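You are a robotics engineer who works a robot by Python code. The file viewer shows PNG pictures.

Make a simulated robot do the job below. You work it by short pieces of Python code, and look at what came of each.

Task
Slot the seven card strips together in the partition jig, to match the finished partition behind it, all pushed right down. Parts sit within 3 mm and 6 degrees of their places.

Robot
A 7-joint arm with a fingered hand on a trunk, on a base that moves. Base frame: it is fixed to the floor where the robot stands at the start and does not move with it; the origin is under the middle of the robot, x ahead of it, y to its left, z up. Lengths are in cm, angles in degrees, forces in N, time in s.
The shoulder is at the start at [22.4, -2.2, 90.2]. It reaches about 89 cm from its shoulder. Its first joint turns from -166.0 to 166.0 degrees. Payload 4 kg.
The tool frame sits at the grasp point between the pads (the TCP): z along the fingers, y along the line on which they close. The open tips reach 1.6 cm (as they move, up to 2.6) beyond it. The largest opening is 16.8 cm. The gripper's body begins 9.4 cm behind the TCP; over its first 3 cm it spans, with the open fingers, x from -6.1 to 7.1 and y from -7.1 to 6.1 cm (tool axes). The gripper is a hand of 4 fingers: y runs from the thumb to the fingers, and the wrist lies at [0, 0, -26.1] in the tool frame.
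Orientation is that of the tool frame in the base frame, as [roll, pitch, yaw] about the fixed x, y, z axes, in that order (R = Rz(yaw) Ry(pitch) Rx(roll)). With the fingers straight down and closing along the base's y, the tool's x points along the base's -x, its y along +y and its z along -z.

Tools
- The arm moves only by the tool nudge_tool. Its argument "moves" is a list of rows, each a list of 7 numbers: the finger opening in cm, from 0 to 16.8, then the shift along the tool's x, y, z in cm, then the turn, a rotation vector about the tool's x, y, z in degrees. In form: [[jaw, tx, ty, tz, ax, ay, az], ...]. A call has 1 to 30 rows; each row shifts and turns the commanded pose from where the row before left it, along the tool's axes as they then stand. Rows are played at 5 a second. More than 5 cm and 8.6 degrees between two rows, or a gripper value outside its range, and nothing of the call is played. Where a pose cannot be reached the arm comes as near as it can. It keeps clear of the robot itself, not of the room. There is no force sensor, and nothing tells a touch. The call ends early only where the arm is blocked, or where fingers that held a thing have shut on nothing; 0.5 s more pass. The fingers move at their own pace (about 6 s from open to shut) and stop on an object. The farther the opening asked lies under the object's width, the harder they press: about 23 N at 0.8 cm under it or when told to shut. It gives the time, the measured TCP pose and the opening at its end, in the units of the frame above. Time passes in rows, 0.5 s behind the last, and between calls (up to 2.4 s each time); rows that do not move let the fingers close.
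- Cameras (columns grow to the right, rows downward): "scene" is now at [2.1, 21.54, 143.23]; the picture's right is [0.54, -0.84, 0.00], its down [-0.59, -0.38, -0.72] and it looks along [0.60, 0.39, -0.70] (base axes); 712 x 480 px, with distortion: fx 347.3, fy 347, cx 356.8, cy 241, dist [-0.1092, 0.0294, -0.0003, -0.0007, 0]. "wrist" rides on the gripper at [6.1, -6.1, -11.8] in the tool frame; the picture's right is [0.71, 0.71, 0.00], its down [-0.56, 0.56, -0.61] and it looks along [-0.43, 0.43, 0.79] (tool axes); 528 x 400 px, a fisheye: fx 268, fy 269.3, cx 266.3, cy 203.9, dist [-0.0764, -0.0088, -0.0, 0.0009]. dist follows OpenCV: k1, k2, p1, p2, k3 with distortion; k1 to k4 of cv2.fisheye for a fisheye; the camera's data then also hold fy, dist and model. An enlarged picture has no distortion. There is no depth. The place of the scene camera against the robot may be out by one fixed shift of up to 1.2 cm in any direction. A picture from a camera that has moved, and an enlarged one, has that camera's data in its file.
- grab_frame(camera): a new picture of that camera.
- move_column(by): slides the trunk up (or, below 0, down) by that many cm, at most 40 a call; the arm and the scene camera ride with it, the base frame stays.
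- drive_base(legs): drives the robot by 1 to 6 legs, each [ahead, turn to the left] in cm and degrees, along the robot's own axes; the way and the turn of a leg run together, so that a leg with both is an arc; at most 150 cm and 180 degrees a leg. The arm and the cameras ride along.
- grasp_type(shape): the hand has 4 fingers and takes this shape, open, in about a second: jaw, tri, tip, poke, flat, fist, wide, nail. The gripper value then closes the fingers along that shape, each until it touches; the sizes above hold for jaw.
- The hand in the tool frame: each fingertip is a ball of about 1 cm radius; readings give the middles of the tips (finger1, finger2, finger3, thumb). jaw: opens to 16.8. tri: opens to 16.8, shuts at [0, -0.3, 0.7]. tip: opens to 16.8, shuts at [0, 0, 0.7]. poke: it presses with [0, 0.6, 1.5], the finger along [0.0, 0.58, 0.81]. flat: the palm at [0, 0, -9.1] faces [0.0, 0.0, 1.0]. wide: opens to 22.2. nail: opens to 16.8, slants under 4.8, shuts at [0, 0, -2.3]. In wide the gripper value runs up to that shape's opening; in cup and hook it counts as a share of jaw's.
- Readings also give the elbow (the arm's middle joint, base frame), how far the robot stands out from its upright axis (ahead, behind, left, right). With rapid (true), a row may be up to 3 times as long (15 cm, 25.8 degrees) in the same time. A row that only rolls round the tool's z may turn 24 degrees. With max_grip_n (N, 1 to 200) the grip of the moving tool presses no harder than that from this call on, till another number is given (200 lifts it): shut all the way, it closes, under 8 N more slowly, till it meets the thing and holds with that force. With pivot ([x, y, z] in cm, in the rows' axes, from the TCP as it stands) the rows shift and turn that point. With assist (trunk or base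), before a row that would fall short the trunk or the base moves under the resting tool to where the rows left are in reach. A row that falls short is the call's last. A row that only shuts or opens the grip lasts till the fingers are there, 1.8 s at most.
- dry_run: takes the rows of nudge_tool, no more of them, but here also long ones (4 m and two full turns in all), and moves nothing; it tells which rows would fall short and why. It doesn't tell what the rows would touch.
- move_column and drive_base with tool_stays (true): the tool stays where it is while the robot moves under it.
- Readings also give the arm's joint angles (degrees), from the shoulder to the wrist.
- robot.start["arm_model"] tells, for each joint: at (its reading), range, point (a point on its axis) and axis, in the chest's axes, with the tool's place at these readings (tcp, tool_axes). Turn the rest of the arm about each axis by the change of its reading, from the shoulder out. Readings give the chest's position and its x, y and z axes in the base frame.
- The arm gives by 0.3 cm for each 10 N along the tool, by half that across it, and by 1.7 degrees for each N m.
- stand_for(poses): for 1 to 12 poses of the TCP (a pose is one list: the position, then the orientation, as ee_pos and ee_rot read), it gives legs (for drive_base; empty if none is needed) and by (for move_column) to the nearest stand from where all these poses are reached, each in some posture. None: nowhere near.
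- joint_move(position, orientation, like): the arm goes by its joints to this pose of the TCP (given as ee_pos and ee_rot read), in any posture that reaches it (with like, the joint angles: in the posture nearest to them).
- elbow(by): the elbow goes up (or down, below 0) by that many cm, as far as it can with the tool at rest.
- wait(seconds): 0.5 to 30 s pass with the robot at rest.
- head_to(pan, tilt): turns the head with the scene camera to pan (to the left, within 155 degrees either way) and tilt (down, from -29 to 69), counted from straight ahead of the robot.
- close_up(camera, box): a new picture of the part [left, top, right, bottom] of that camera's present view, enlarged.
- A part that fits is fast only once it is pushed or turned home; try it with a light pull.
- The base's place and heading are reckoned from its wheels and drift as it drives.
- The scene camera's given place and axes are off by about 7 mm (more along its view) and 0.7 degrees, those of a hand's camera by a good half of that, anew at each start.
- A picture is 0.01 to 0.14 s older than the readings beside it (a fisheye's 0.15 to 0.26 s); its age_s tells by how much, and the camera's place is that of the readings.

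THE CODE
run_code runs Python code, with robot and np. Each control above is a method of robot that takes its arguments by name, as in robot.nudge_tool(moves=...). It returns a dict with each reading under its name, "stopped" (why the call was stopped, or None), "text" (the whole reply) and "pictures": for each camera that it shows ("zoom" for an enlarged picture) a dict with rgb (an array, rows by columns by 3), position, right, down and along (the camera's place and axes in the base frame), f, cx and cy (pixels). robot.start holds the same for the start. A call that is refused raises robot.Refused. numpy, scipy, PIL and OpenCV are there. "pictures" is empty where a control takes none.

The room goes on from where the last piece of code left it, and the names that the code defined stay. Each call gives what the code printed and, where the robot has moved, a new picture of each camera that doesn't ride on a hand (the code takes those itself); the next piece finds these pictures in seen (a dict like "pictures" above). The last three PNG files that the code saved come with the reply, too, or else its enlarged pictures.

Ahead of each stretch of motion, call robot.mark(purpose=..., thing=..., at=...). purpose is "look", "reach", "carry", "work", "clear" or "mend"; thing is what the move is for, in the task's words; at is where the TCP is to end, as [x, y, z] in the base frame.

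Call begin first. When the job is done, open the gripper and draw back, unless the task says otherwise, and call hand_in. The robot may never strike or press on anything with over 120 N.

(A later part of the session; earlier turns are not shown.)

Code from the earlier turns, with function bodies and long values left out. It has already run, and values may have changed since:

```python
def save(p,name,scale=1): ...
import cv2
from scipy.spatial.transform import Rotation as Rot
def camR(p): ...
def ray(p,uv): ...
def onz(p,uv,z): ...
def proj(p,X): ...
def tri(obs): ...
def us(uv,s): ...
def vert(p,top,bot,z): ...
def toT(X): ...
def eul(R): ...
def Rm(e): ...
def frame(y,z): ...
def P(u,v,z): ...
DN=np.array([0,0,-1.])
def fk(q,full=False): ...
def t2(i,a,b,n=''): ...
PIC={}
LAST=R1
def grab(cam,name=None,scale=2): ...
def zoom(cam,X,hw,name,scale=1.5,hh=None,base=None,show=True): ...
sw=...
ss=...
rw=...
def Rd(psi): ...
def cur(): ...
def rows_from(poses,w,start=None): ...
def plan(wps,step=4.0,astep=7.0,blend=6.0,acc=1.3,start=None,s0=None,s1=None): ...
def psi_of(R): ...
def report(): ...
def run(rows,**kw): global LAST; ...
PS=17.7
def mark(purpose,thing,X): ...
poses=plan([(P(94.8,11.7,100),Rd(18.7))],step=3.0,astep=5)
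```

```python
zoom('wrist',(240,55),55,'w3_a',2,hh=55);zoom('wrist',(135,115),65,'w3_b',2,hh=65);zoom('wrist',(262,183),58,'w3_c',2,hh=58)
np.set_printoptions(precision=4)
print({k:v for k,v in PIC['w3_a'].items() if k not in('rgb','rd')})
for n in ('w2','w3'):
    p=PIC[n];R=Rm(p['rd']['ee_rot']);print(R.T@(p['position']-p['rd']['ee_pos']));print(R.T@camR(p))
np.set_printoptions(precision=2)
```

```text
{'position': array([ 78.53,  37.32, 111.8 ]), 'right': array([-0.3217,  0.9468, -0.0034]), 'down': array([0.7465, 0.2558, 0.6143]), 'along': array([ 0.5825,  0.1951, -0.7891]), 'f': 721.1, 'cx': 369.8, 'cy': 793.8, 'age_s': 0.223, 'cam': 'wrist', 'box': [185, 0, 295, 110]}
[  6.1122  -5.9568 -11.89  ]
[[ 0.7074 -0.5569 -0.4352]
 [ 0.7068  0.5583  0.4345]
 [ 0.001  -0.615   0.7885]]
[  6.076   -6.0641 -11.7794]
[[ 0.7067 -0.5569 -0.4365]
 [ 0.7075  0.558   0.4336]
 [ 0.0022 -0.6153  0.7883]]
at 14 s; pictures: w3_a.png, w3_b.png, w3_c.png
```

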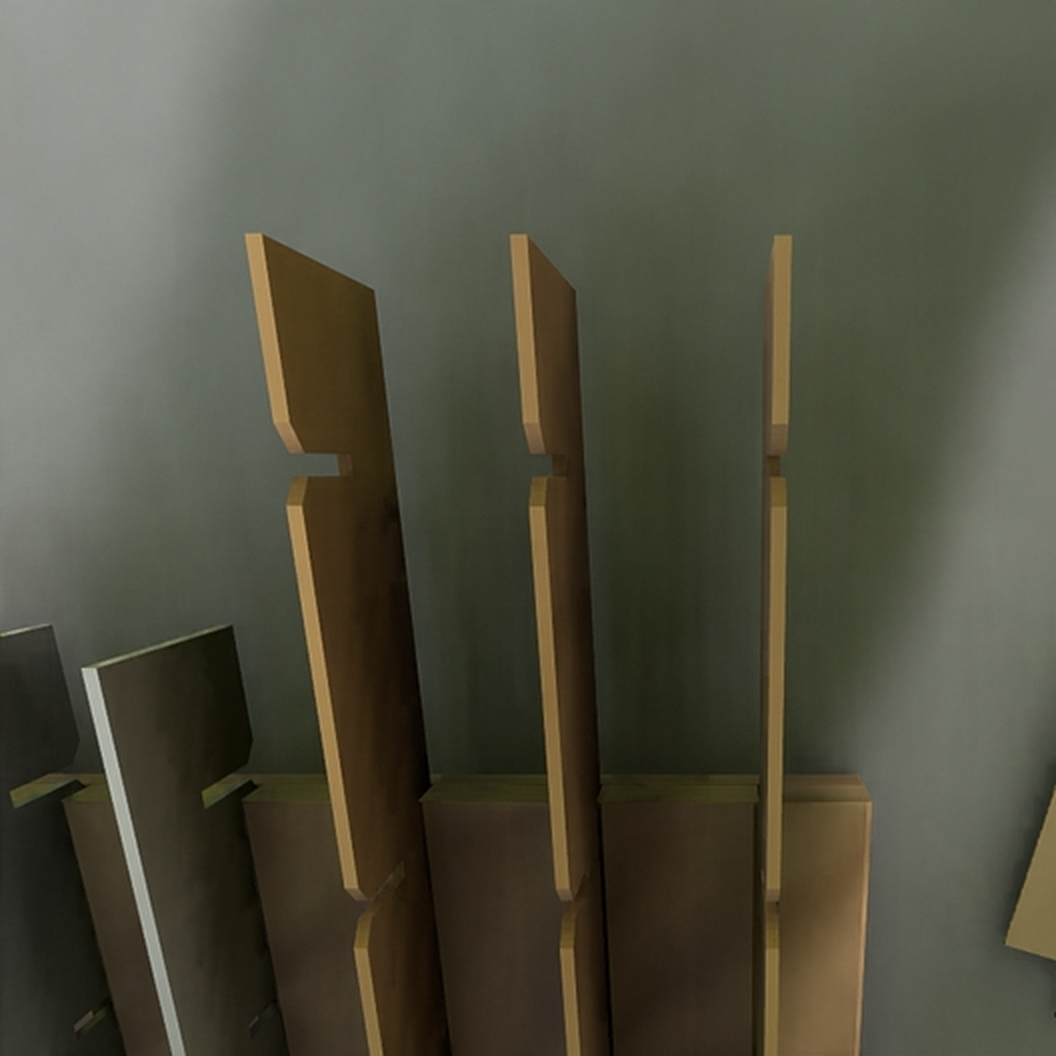

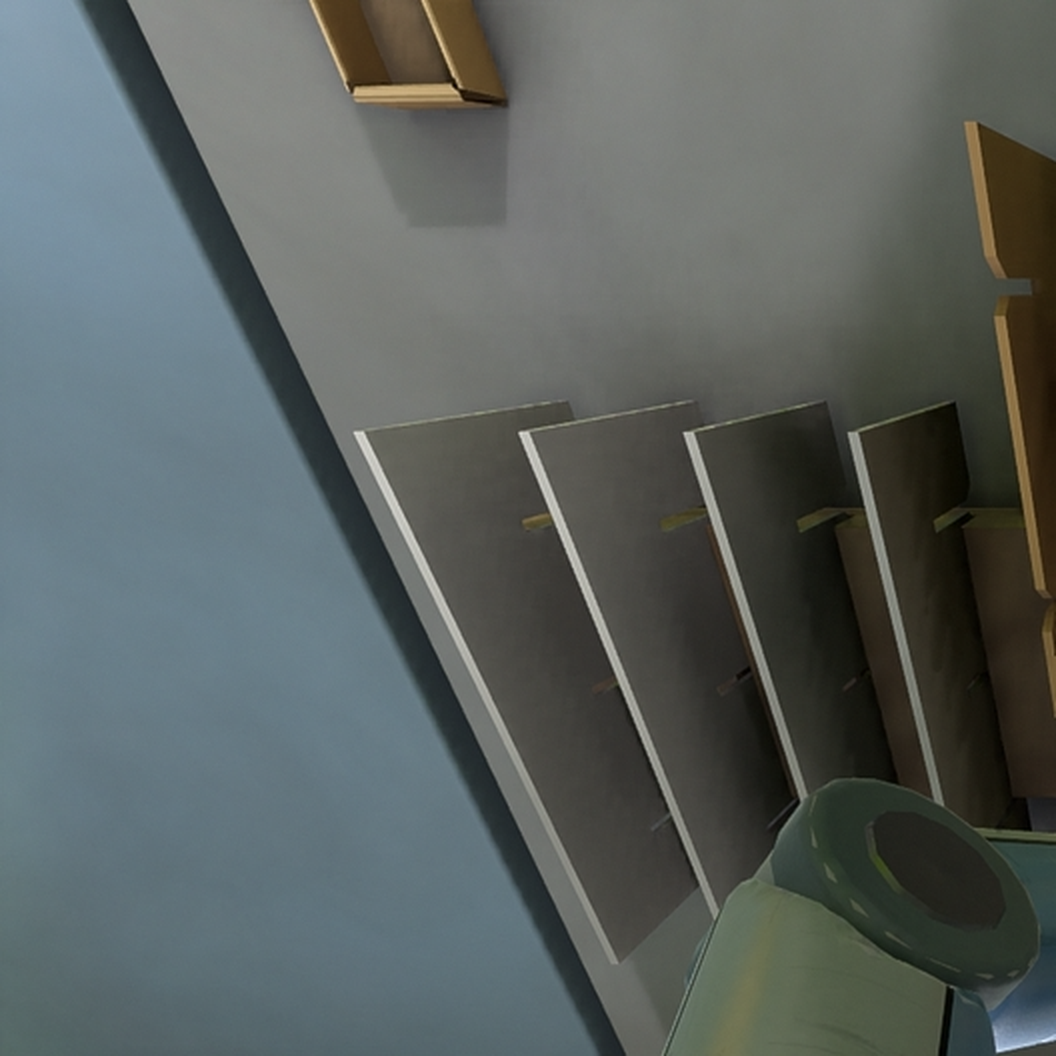

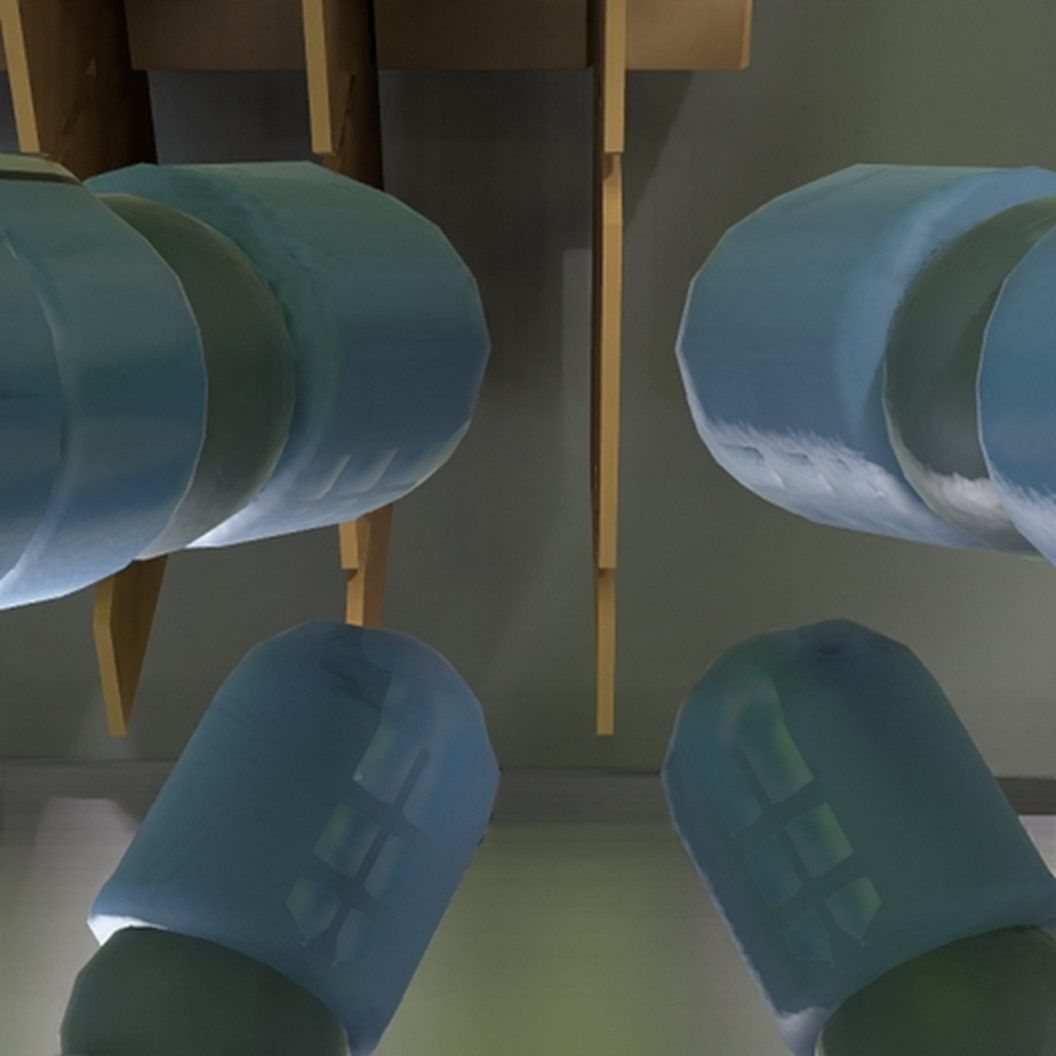

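```python
from scipy.optimize import least_squares
a38=np.radians(38);s2=2**-.5
RM0=np.c_[[s2,s2,0],[-s2*np.cos(a38),s2*np.cos(a38),-np.sin(a38)],[-s2*np.sin(a38),s2*np.sin(a38),np.cos(a38)]];PM0=np.array([6.08,-6.08,-11.8])
PAR={}   # name -> [value, prior mean, prior sigma]
def par(n,v,s):
    v=np.atleast_1d(np.array(v,float));PAR[n]=[v.copy(),v.copy(),np.ones_like(v)*s]
def G(): return {k:(v[0] if len(v[0])>1 else v[0][0]) for k,v in PAR.items()}
def rv(a): return cv2.Rodrigues(np.radians(np.array(a,float)))[0]
ST={}
def station(n):
    p=PIC[n];Re=Rm(p['rd']['ee_rot']);pe=np.array(p['rd']['ee_pos'],float)
    Rc=Rot.from_matrix(camR(p)@RM0.T);R=Rot.from_matrix([Re,Rc.as_matrix()]).mean().as_matrix()
    pc=p['position']-R@PM0
    ST[n]=((pe+pc)/2,R);par('st_'+n,np.zeros(6),np.array([.04]*3+[.07]*3))
    return pc-pe
def toolpose(g,n):
    d=g['st_'+n];return ST[n][0]+d[:3],rv(d[3:])@ST[n][1]
def campose(g,n):
    if n[0]=='w':
        p,R=toolpose(g,n);m=g['mount'];return p+R@(PM0+m[:3]),R@RM0@rv(m[3:])
    d=g['scene'];return PIC['s2']['position']+d[:3],camR(PIC['s2'])@rv(d[3:])
def cal(name,g=None):
    g=g or G();p=dict(PIC[name]);c,R=campose(g,name.split('_')[0]);p.update(position=c,right=R[:,0],down=R[:,1],along=R[:,2]);return p
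par('mount',np.zeros(6),np.array([.3]*3+[.35]*3));par('scene',np.zeros(6),np.array([1.2]*3+[.8]*3))
for n,v in dict(Lb=20.8,Lg=12,H=7,pb=5.5,pg=3.7,m=.45,rt=1.0).items(): par(n,v,1.0)
par('rack',[94.8,2.4,88,1.0,3.2],3);par('sam',[66,49.5,87,0.5],3)
def place(o,x,y,z):   # o: u,v,z,yaw in the table frame
    a=np.radians(o[3]);return P(o[0]+x*np.cos(a)-y*np.sin(a),o[1]+x*np.sin(a)+y*np.cos(a),o[2]+z)
OBS=[];TAN=[]
def ob(pic,uv,fn,s=2,sig=1.0,tag=''): OBS.append((pic,us(uv,s),fn,sig,tag))
def rk(i,x,z=lambda g:0,dy=0): return lambda g: place(g['rack'],x(g),(3-i)*g['rack'][4]+dy,z(g))
def rend(k):
    i=int(k[1])+(3 if k[0]=='g' else 0);sg=-1 if k[2]=='n' else 1;L='L'+k[0]
    return rk(i,lambda g:sg*g[L]/2,(lambda g:-g['H']) if len(k)>3 else (lambda g:0))
def send(k):
    i=int(k[1]);zf=(lambda g:-g['H']) if len(k)>3 else (lambda g:0)
    if k[0]=='g': return lambda g: place(g['sam'],(-1 if k[2]=='n' else 1)*g['Lg']/2,(i-1.5)*g['pb'],zf(g))
    return lambda g: place(g['sam'],(i-1)*g['pg'],(-1 if k[2]=='r' else 1)*g['Lb']/2,zf(g))
print(station('w2'),station('w3'))
for k in sw: ob('w2_sam',sw[k],send(k),tag=k);ob('s2_sam',ss[k],send(k),tag=k)
for k,uv in dict(g0nb=(1175,849),g1nb=(878,851),g2nb=(581,854),g3nb=(284,856)).items(): ob('s2_sam',uv,send(k),tag=k)
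for k,uv in dict(b0rb=(333,217),b1rb=(222,319),b2rb=(117,414)).items(): ob('w2_sam',uv,send(k),tag=k)
for k,uv in dict(b0l=(578,145),b1l=(368,284),b2l=(170,415)).items(): ob('w2_jig',uv,send(k),tag=k)
for k in rw: ob('w2_rack',rw[k],rend(k),tag=k)
for k,uv in dict(b0n=(783.5,235),b1n=(518.5,234),b2n=(253.5,233.5),g0n=(89.5,668),g0nb=(227,625),g1nb=(47,625)).items(): ob('w3_a',uv,rend(k),tag=k)
for k,uv in dict(g0n=(854,432),g1n=(689,432),g2n=(524.5,432),g3n=(359.5,432),g3f=(616,963),b2n=(970.5,122),g3nb=(564,402),g2nb=(692,402),g1nb=(821,402),g0nb=(950,402)).items(): ob('w3_b',uv,rend(k),tag=k)
for k,uv in dict(b0f=(605,734),b2f=(117,735)).items(): ob('w3_c',uv,rend(k),tag=k)
def notch(i,j,s): return rk(i,lambda g:(j-1.5)*g['pb']+s*g['m'])
for (i,j,s),uv in {(0,0,-1):(780,424),(0,0,1):(778.5,507),(1,0,-1):(531,423),(1,0,1):(537,506),(2,0,-1):(282,422),(2,0,1):(294.5,505),(0,1,-1):(772,889),(0,1,1):(771,950),(1,1,-1):(562,888),(1,1,1):(567,949),(2,1,-1):(351,888),(2,1,1):(361,948)}.items(): ob('w3_a',uv,notch(i,j,s),tag=str((i,j,s)))
for (i,j,s),uv in {(0,2,-1):(614,153),(1,2,-1):(322,152),(0,3,-1):(607,568),(1,3,-1):(350,568)}.items(): ob('w3_c',uv,notch(i,j,s),tag=str((i,j,s)))
for c,uvs in {(2.21,0,.61):[(676,348),(858,164),(735,215)],(0,-2.21,.61):[(490,345),(305,161),(435,218)],(0,2.21,.61):[(663,775),(832,618),(712,665)],(-2.21,0,.61):[(501,775),(335,619),(452,665)]}.items():
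    for uv in uvs: TAN.append(('w3_c',us(uv,2),np.array(c)))
def resid(g,obs=None):
    cams={};out=[]
    for pic,uv,fn,sig,tag in (obs or OBS):
        n=pic.split('_')[0]
        if n not in cams: cams[n]=campose(g,n)
        c,R=cams[n];p=PIC[pic];x=(fn(g)-c)@R
        out.append((x[:2]/x[2]*p['f']+[p['cx'],p['cy']]-uv)/sig)
    return np.array(out)
def tanres(g):
    m=g['mount'];c=PM0+m[:3];R=RM0@rv(m[3:]);out=[]
    for pic,uv,C in TAN:
        p=PIC[pic];d=R@np.r_[(uv-[p['cx'],p['cy']])/p['f'],1];d/=np.linalg.norm(d)
        out.append((np.linalg.norm(np.cross(C-c,d))-g['rt'])/.05)
    return np.array(out)
SD={}
def solve(show=(),thr=2.0):
    keys=list(PAR);ix=np.cumsum([0]+[len(PAR[k][0]) for k in keys])
    x0=np.concatenate([PAR[k][0] for k in keys]);mu=np.concatenate([PAR[k][1] for k in keys]);sg=np.concatenate([PAR[k][2] for k in keys])
    def f(x):
        g={k:(x[ix[i]:ix[i+1]] if ix[i+1]-ix[i]>1 else x[ix[i]]) for i,k in enumerate(keys)}
        r=resid(g).ravel();r=np.sign(r)*np.sqrt(8*(np.sqrt(1+r*r/4)-1))
        return np.r_[r,tanres(g),(x-mu)/sg]
    x=x0.copy()
    for it in range(6):
        r0=f(x);J=np.array([(f(x+np.eye(len(x))[i]*1e-4)-r0)/1e-4 for i in range(len(x))]).T
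        dx=np.linalg.lstsq(J,-r0,rcond=None)[0];al=min((1,.7,.5,.25),key=lambda a:(f(x+a*dx)**2).sum());x=x+al*dx
        if np.abs(dx).max()<.004: break
    sd=np.sqrt(np.diag(np.linalg.inv(J.T@J)))
    for i,k in enumerate(keys): PAR[k][0]=x[ix[i]:ix[i+1]].copy();SD[k]=sd[ix[i]:ix[i+1]]
    r=resid(G());print('its',it,'rms',r.std().round(2),'bad',[(o[0],o[4],q.round(1).tolist()) for o,q in zip(OBS,r) if np.abs(q).max()>thr])
    for k in (keys if show=='all' else show): print(k,np.round(PAR[k][0],3).tolist(),'+-',np.round(SD[k],2).tolist())
import time;t0=time.time();solve('all');print(time.time()-t0,tanres(G()))
```

```text
[-0.08  0.09  0.09] [ 0.01 -0.   -0.02]
its 3 rms 0.42 bad []
mount [-0.438, 0.285, 0.494, 0.105, 0.082, 0.081] +- [0.06, 0.07, 0.14, 0.1, 0.14, 0.12]
scene [-0.698, -0.785, -1.285, -0.762, 0.314, 0.777] +- [0.3, 0.29, 0.23, 0.2, 0.2, 0.14]
Lb [20.98] +- [0.11]
Lg [12.052] +- [0.06]
H [6.902] +- [0.06]
pb [5.521] +- [0.03]
pg [3.825] +- [0.02]
m [0.43] +- [0.01]
rt [1.02] +- [0.02]
rack [95.068, 2.597, 87.415, 0.985, 3.217] +- [0.11, 0.07, 0.22, 0.17, 0.02]
sam [65.95, 49.459, 85.812, 0.635] +- [0.12, 0.15, 0.33, 0.15]
st_w2 [0.004, -0.003, 0.006, -0.017, -0.036, -0.026] +- [0.04, 0.04, 0.04, 0.06, 0.06, 0.06]
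st_w3 [-0.003, 0.004, -0.004, 0.044, 0.013, 0.026] +- [0.04, 0.04, 0.04, 0.06, 0.07, 0.06]
0.22373151779174805 [ 0.06  0.72  0.29 -0.02  1.12  0.31  0.04 -0.41 -0.92  0.12 -0.5  -0.8 ]
at 14 s; pictures: none, as the robot has not moved
```

```python
def toolray(name,uv,s):
    g=G();p=dict(PIC[name]);m=g['mount'];R=RM0@rv(m[3:]);p.update(position=PM0+m[:3],right=R[:,0],down=R[:,1],along=R[:,2]);return p['position'],ray(p,us(uv,s))[0]
o,d=toolray('w3',(915,378),2.5);print('mid joint',o+d*(-1.1-o[1])/d[1])
g=G();X=place(g['rack'],0,3*g['rack'][4]+.05,3.0)
run(rows_from(plan([(X,Rd(PS+g['rack'][3]))],step=3),2.2));print(toT(X),LAST['fingertips'])
W=grab('wrist','w4',2);print(station('w4'))
zoom('wrist',(225,75),75,'w4_a',2,hh=75);zoom('wrist',(250,195),75,'w4_c',2,hh=75)
```

```text
mid joint [ 5.4  -1.1  -4.12]
t 15.6 T [94.95 12.32 90.36] psi 18.90 rot [-179.8, 0.0, 153.9] w 2.28 q [30.6, -12.0, 28.5, 100.1, 0.3, 51.4, -59.2] chest [24.68, 36.86, 110.22] stopped None
[[94.9  12.29 90.42]] [[2.02, 0.02, 0.67], [0.0, 2.01, 0.71], [-2.06, 0.03, 0.58], [0.0, -2.15, 0.63]]
[-0.1   0.14  0.01]
at 16 s; pictures: scene, w4.png, w4_a.png, w4_c.png
```

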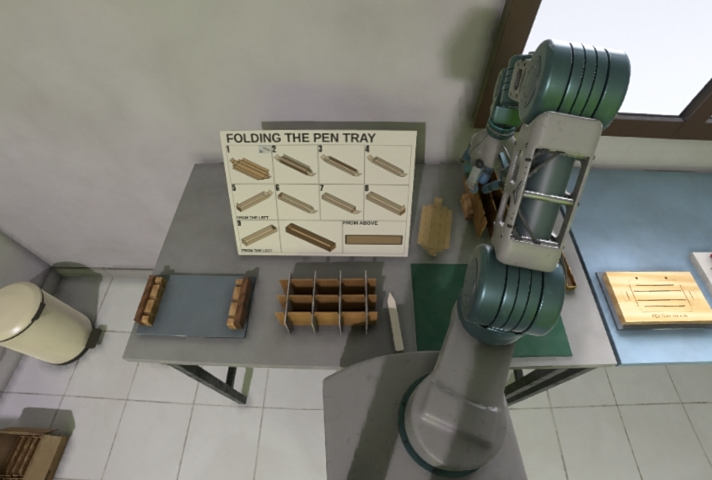

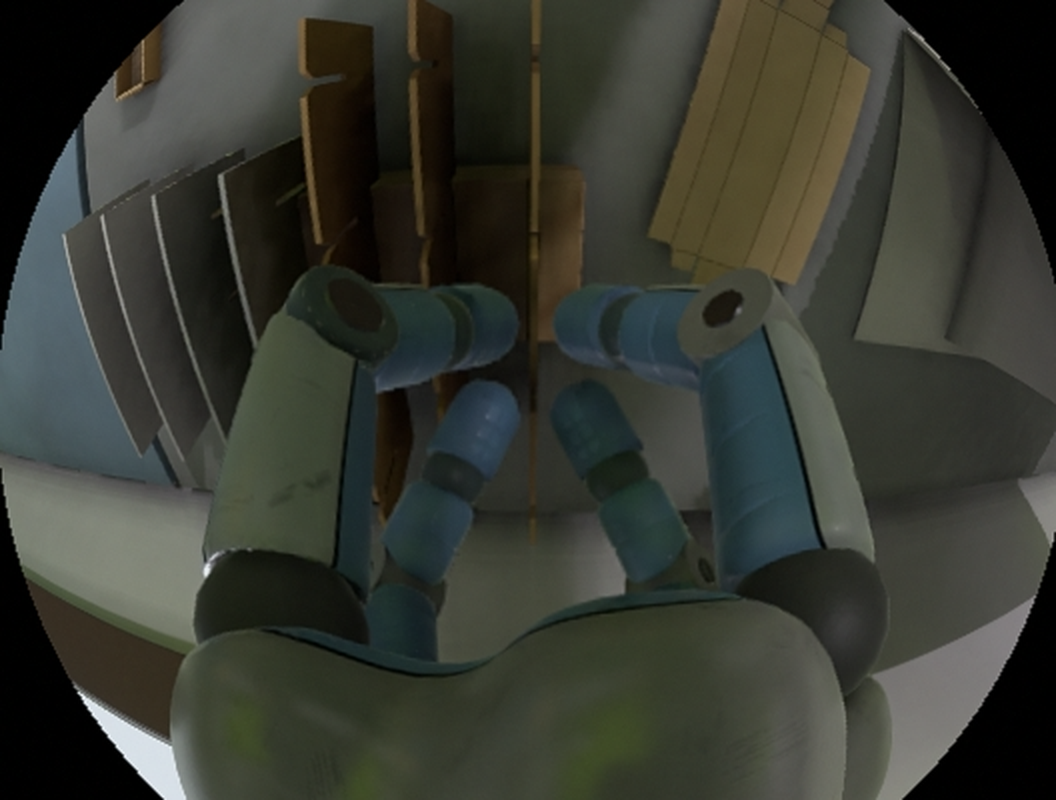

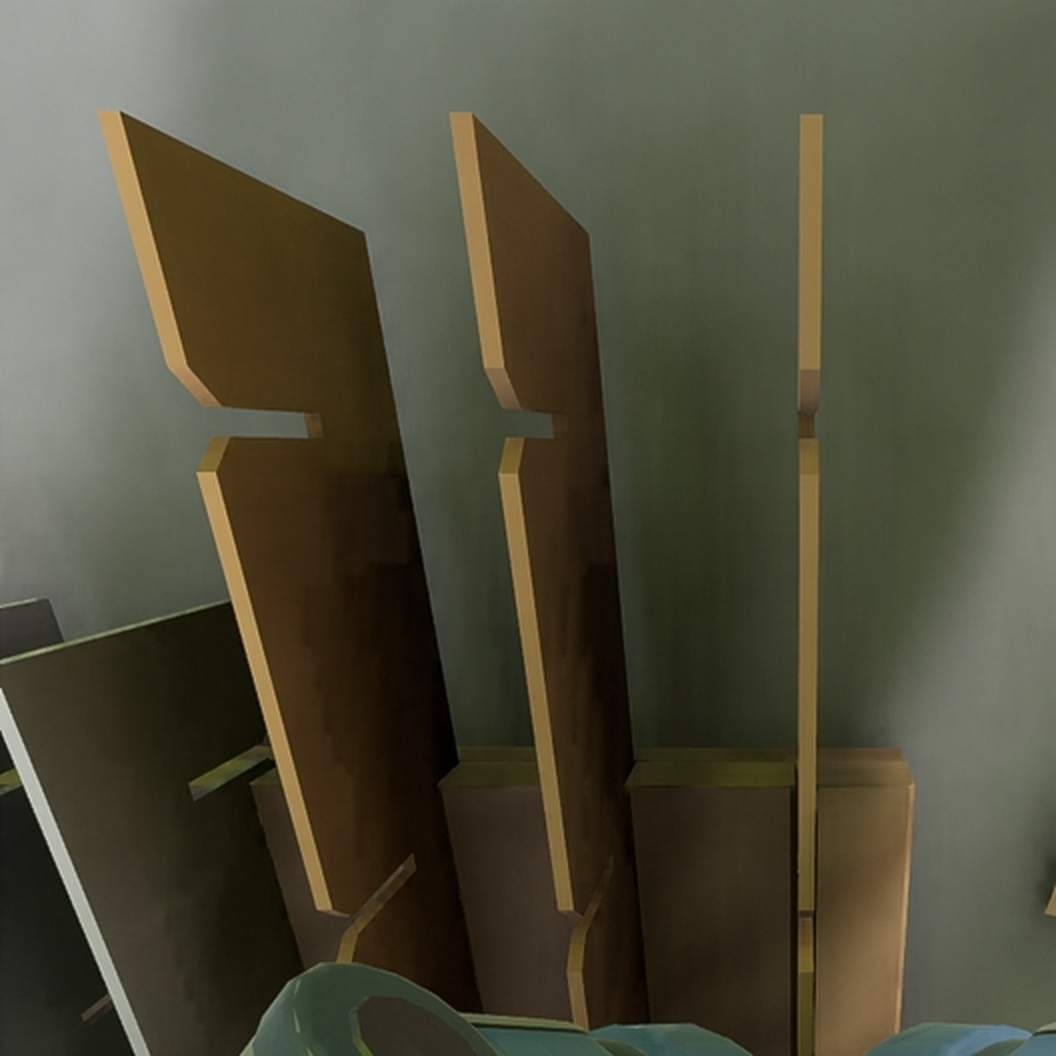

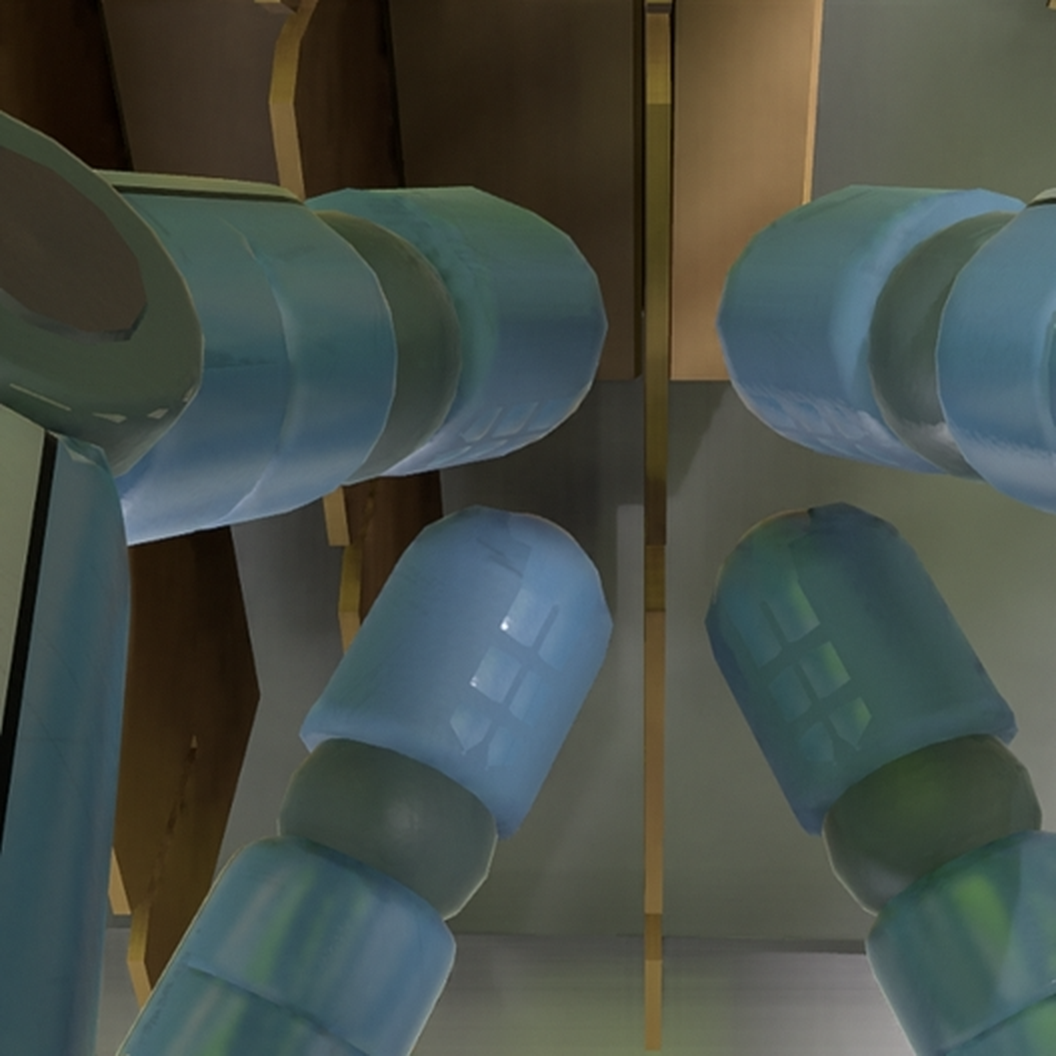

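```python
for k,uv in dict(b0n=(811.5,114),b1n=(460.5,112),b2n=(109,110.5)).items(): ob('w4_a',uv,rend(k),tag=k)
for (i,j,s),uv in {(0,0,-1):(810,369),(0,0,1):(809,475),(1,0,-1):(493.5,368),(1,0,1):(508,474),(2,0,-1):(178,366),(2,0,1):(207,472),(0,1,-1):(806,911),(0,1,1):(806,973),(1,1,-1):(565,910),(1,1,1):(574,972),(2,1,-1):(324,909)}.items(): ob('w4_a',uv,notch(i,j,s),tag=str((i,j,s)))
ob('w4_a',(364,233),rk(2,lambda g:-g['Lb']/2,lambda g:-g['H'],.1),tag='b2nb');ob('w4_a',(588,234),rk(1,lambda g:-g['Lb']/2,lambda g:-g['H'],.1),tag='b1nb')
ob('w4_c',(653,1050),rend('b0f'),tag='b0f');ob('w4_c',(260,697),rk(2,lambda g:g['Lb']/2,lambda g:-g['H'],.1),tag='b2fb')
for (i,j,s),uv in {(0,1,1):(658,104),(0,2,-1):(655.5,546),(0,2,1):(655,612),(0,3,-1):(653.5,914),(0,3,1):(653.5,960),(1,1,1):(281,103),(1,2,-1):(340,545),(1,2,1):(349,611),(2,3,-1):(122,914),(2,3,1):(134,958)}.items(): ob('w4_c',uv,notch(i,j,s),tag=str((i,j,s)))
for c,uvs in {(2.05,0,.65):[(717,324),(850,185),(760,226)],(0,-2.05,.65):[(608,323),(472,186),(570,231)],(0,2.05,.65):[(705,625),(838,502),(745,536)],(-2.05,0,.65):[(613,626),(480,505),(574,540)]}.items():
    for uv in uvs: TAN.append(('w4_c',us(uv,2),np.array(c)))
solve('all');print(tanres(G()))
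for n in ('w3','w4'):
    p,R=toolpose(G(),n);print(toT(p),psi_of(R),eul(R))
    rd=PIC[n]['rd'];X,Rt=fk(rd['joint angles']);C=np.array(rd['chest axes']).T;print(' fk',toT(C@X+rd['chest position']),eul(C@Rt))
```

```text
its 2 rms 0.4 bad []
mount [-0.475, 0.293, 0.593, 0.074, 0.18, 0.064] +- [0.05, 0.05, 0.11, 0.07, 0.12, 0.11]
scene [-0.591, -0.734, -1.321, -0.834, 0.288, 0.701] +- [0.27, 0.28, 0.2, 0.19, 0.2, 0.13]
Lb [20.968] +- [0.08]
Lg [12.04] +- [0.05]
H [6.938] +- [0.04]
pb [5.517] +- [0.02]
pg [3.822] +- [0.02]
m [0.43] +- [0.0]
rt [1.031] +- [0.02]
rack [95.129, 2.692, 87.342, 1.062, 3.213] +- [0.08, 0.05, 0.15, 0.15, 0.01]
sam [65.959, 49.486, 85.769, 0.716] +- [0.1, 0.11, 0.25, 0.13]
st_w2 [0.013, -0.007, 0.014, -0.039, -0.071, -0.019] +- [0.04, 0.04, 0.04, 0.06, 0.06, 0.06]
st_w3 [-0.01, 0.064, 0.003, 0.07, 0.024, 0.031] +- [0.03, 0.03, 0.03, 0.06, 0.06, 0.05]
st_w4 [-0.002, -0.056, -0.015, 0.018, -0.008, -0.009] +- [0.03, 0.03, 0.03, 0.06, 0.06, 0.05]
[-0.1   0.6   0.26 -0.14  0.96  0.28 -0.24 -0.18 -0.78  0.05 -0.3  -0.53 -0.17  0.64  0.01  0.07  0.51  0.16  0.54 -0.05 -0.33  0.15 -0.47 -0.95]
[[ 94.74  11.88 100.  ]] 18.81402483272068 [-179.9    -0.02  153.81]
 fk [[ 94.89  11.65 100.04]] [-179.88    0.09  153.77]
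[[94.9  12.35 90.35]] 18.89530606071075 [-179.84    0.04  153.9 ]
 fk [[95.04 12.24 90.43]] [-179.84    0.1   153.91]
at 16 s; pictures: none, as the robot has not moved
```

```python
g=G();X=place(g['rack'],0,3*g['rack'][4],-.15)
rows=rows_from(plan([(X,Rd(PS+g['rack'][3]))],step=1.2,acc=.6,start=toolpose(g,'w4')),2.2,start=toolpose(g,'w4'))
rows+=[[2.2,0,0,0,0,0,0],[0,0,0,0,0,0,0],[0,0,0,0,0,0,0]]
run(rows,max_grip_n=20);print(toT(X),LAST['fingertips']);print(LAST['text'])
W=grab('wrist','w5',2);print(station('w5'))
zoom('wrist',(225,75),75,'w5_a',2,hh=75);zoom('wrist',(250,215),85,'w5_c',2,hh=85)
```

```text
t 18.4 T [95.12 12.24 87.31] psi 18.40 rot [179.8, -0.3, 153.4] w 0.62 q [30.7, -11.6, 32.5, 100.6, -0.5, 46.9, -58.6] chest [24.69, 36.86, 110.22] stopped None
[[94.95 12.33 87.19]] [[1.05, 0.01, 0.53], [-0.05, 0.94, 0.64], [-1.13, 0.04, 0.52], [0.02, -1.14, 0.59]]
clock: 18.4
ee_pos: [86.9, 40.58, 87.31]
ee_rot: [179.8, -0.3, 153.4]
width: 0.62
shape: jaw
fingertips: [[1.05, 0.01, 0.53], [-0.05, 0.94, 0.64], [-1.13, 0.04, 0.52], [0.02, -1.14, 0.59]]
joint angles: [30.7, -11.6, 32.5, 100.6, -0.5, 46.9, -58.6]
elbow: [63.71, 38.64, 130.21]
joints allow a turn about the tool's z of: [240.0, -120.0]
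trunk travel left (down, up): [-58.6, 0.4]
robot x, y, heading: [24.67, 36.53, 23.4]
stands out: [64.5, 26.1, 26.7, 27.4]
chest position: [24.69, 36.86, 110.22]
chest axes: [[0.9168, 0.3993, -0.0001], [-0.3993, 0.9168, 0.0], [0.0001, 0.0, 1.0]]
head pan, tilt: [-4.9, 55.0]
[0.   0.12 0.07]
at 18 s; pictures: scene, w5.png, w5_a.png, w5_c.png
```

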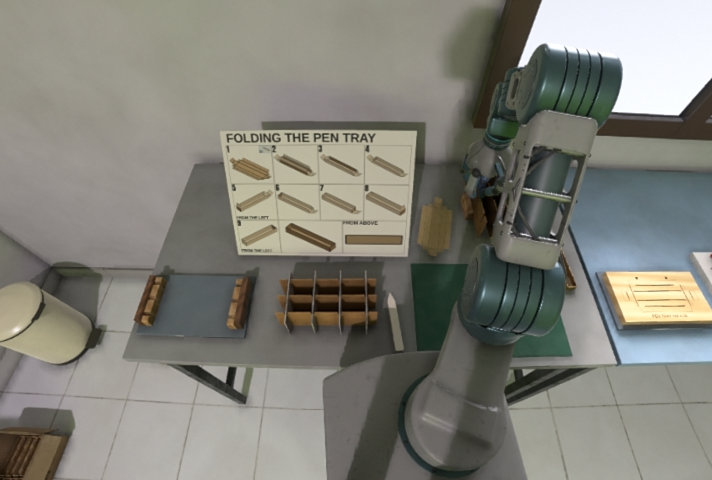

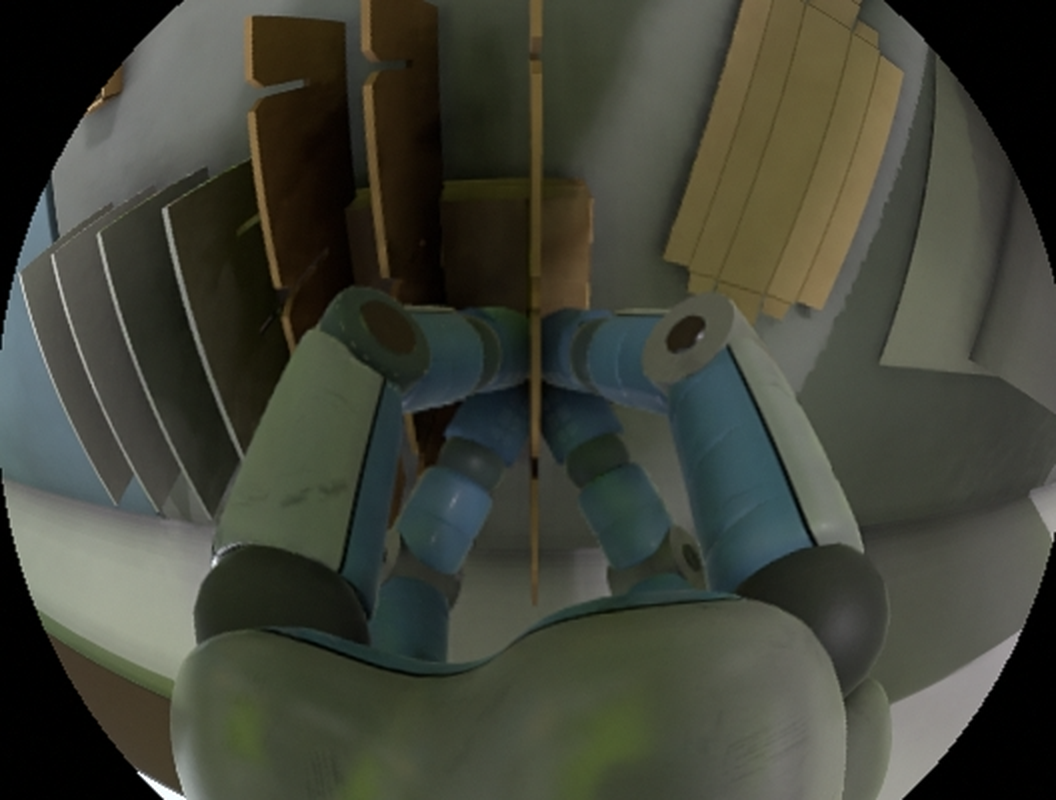

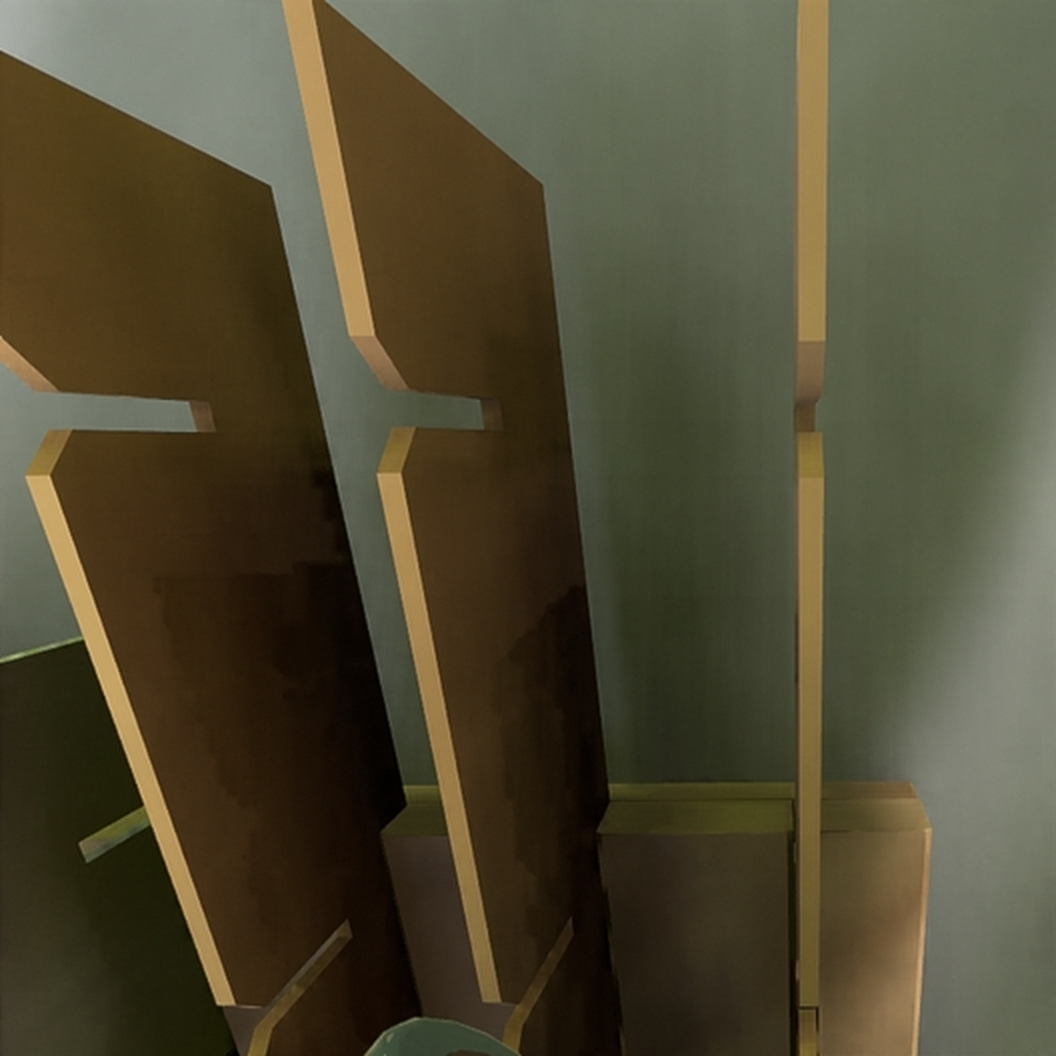

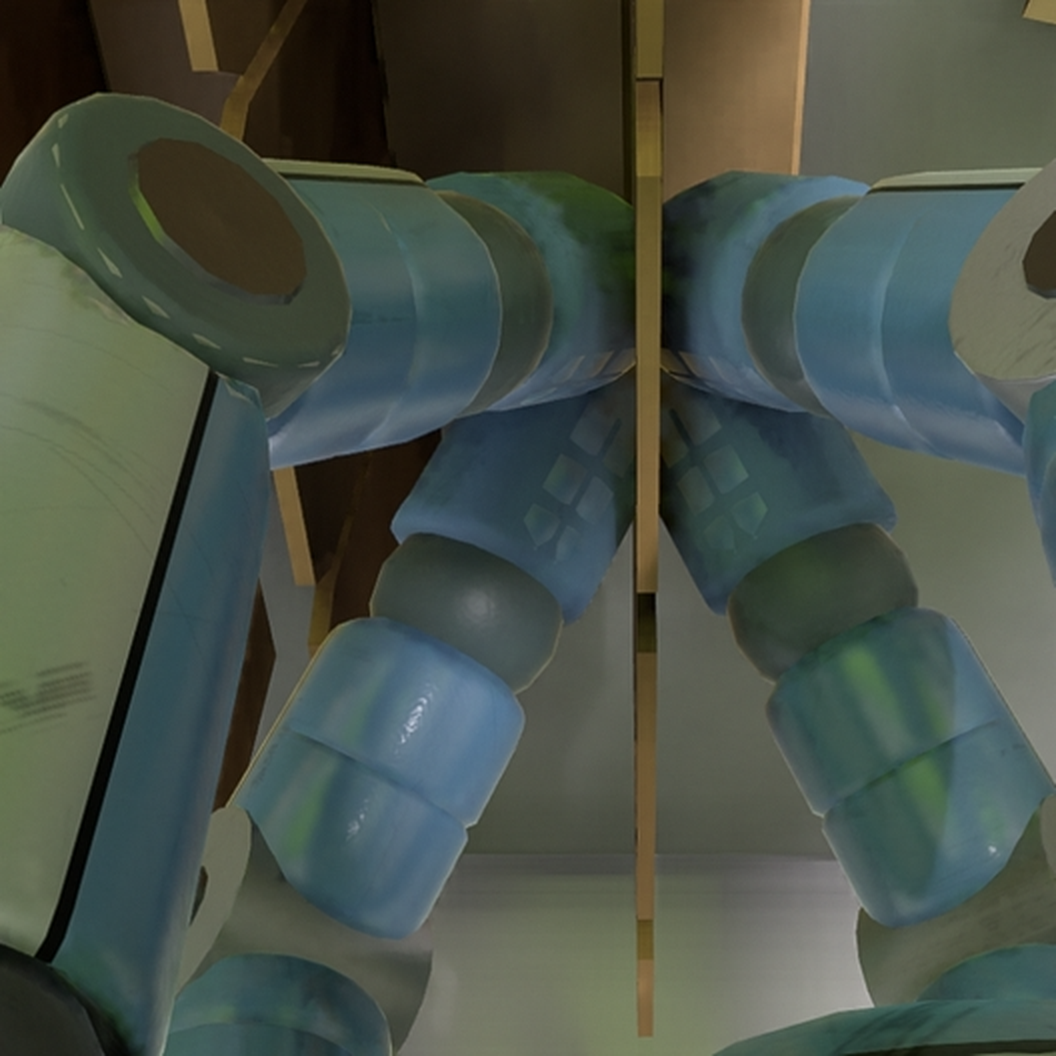

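```python
mark('carry','first long card strip',P(71,81,87))
p,R=cur()
run(rows_from(plan([(p+[0,0,9],R)],step=2.5,acc=.8),0));print(LAST['fingertips'])
W=grab('wrist','w6',2);print(station('w6'))
zoom('wrist',(245,60),90,'w6_a',2,hh=60);zoom('wrist',(250,215),85,'w6_c',2,hh=85)
```

```text
t 20.2 T [94.98 12.28 96.36] psi 18.30 rot [179.8, -0.2, 153.3] w 0.62 q [30.2, -10.9, 22.7, 95.9, -0.6, 61.6, -58.6] chest [24.7, 36.86, 110.22] stopped None
[[1.05, 0.01, 0.53], [-0.05, 0.94, 0.64], [-1.13, 0.04, 0.52], [0.04, -1.13, 0.55]]
[0.01 0.12 0.08]
at 20 s; pictures: scene, w6.png, w6_a.png, w6_c.png
```

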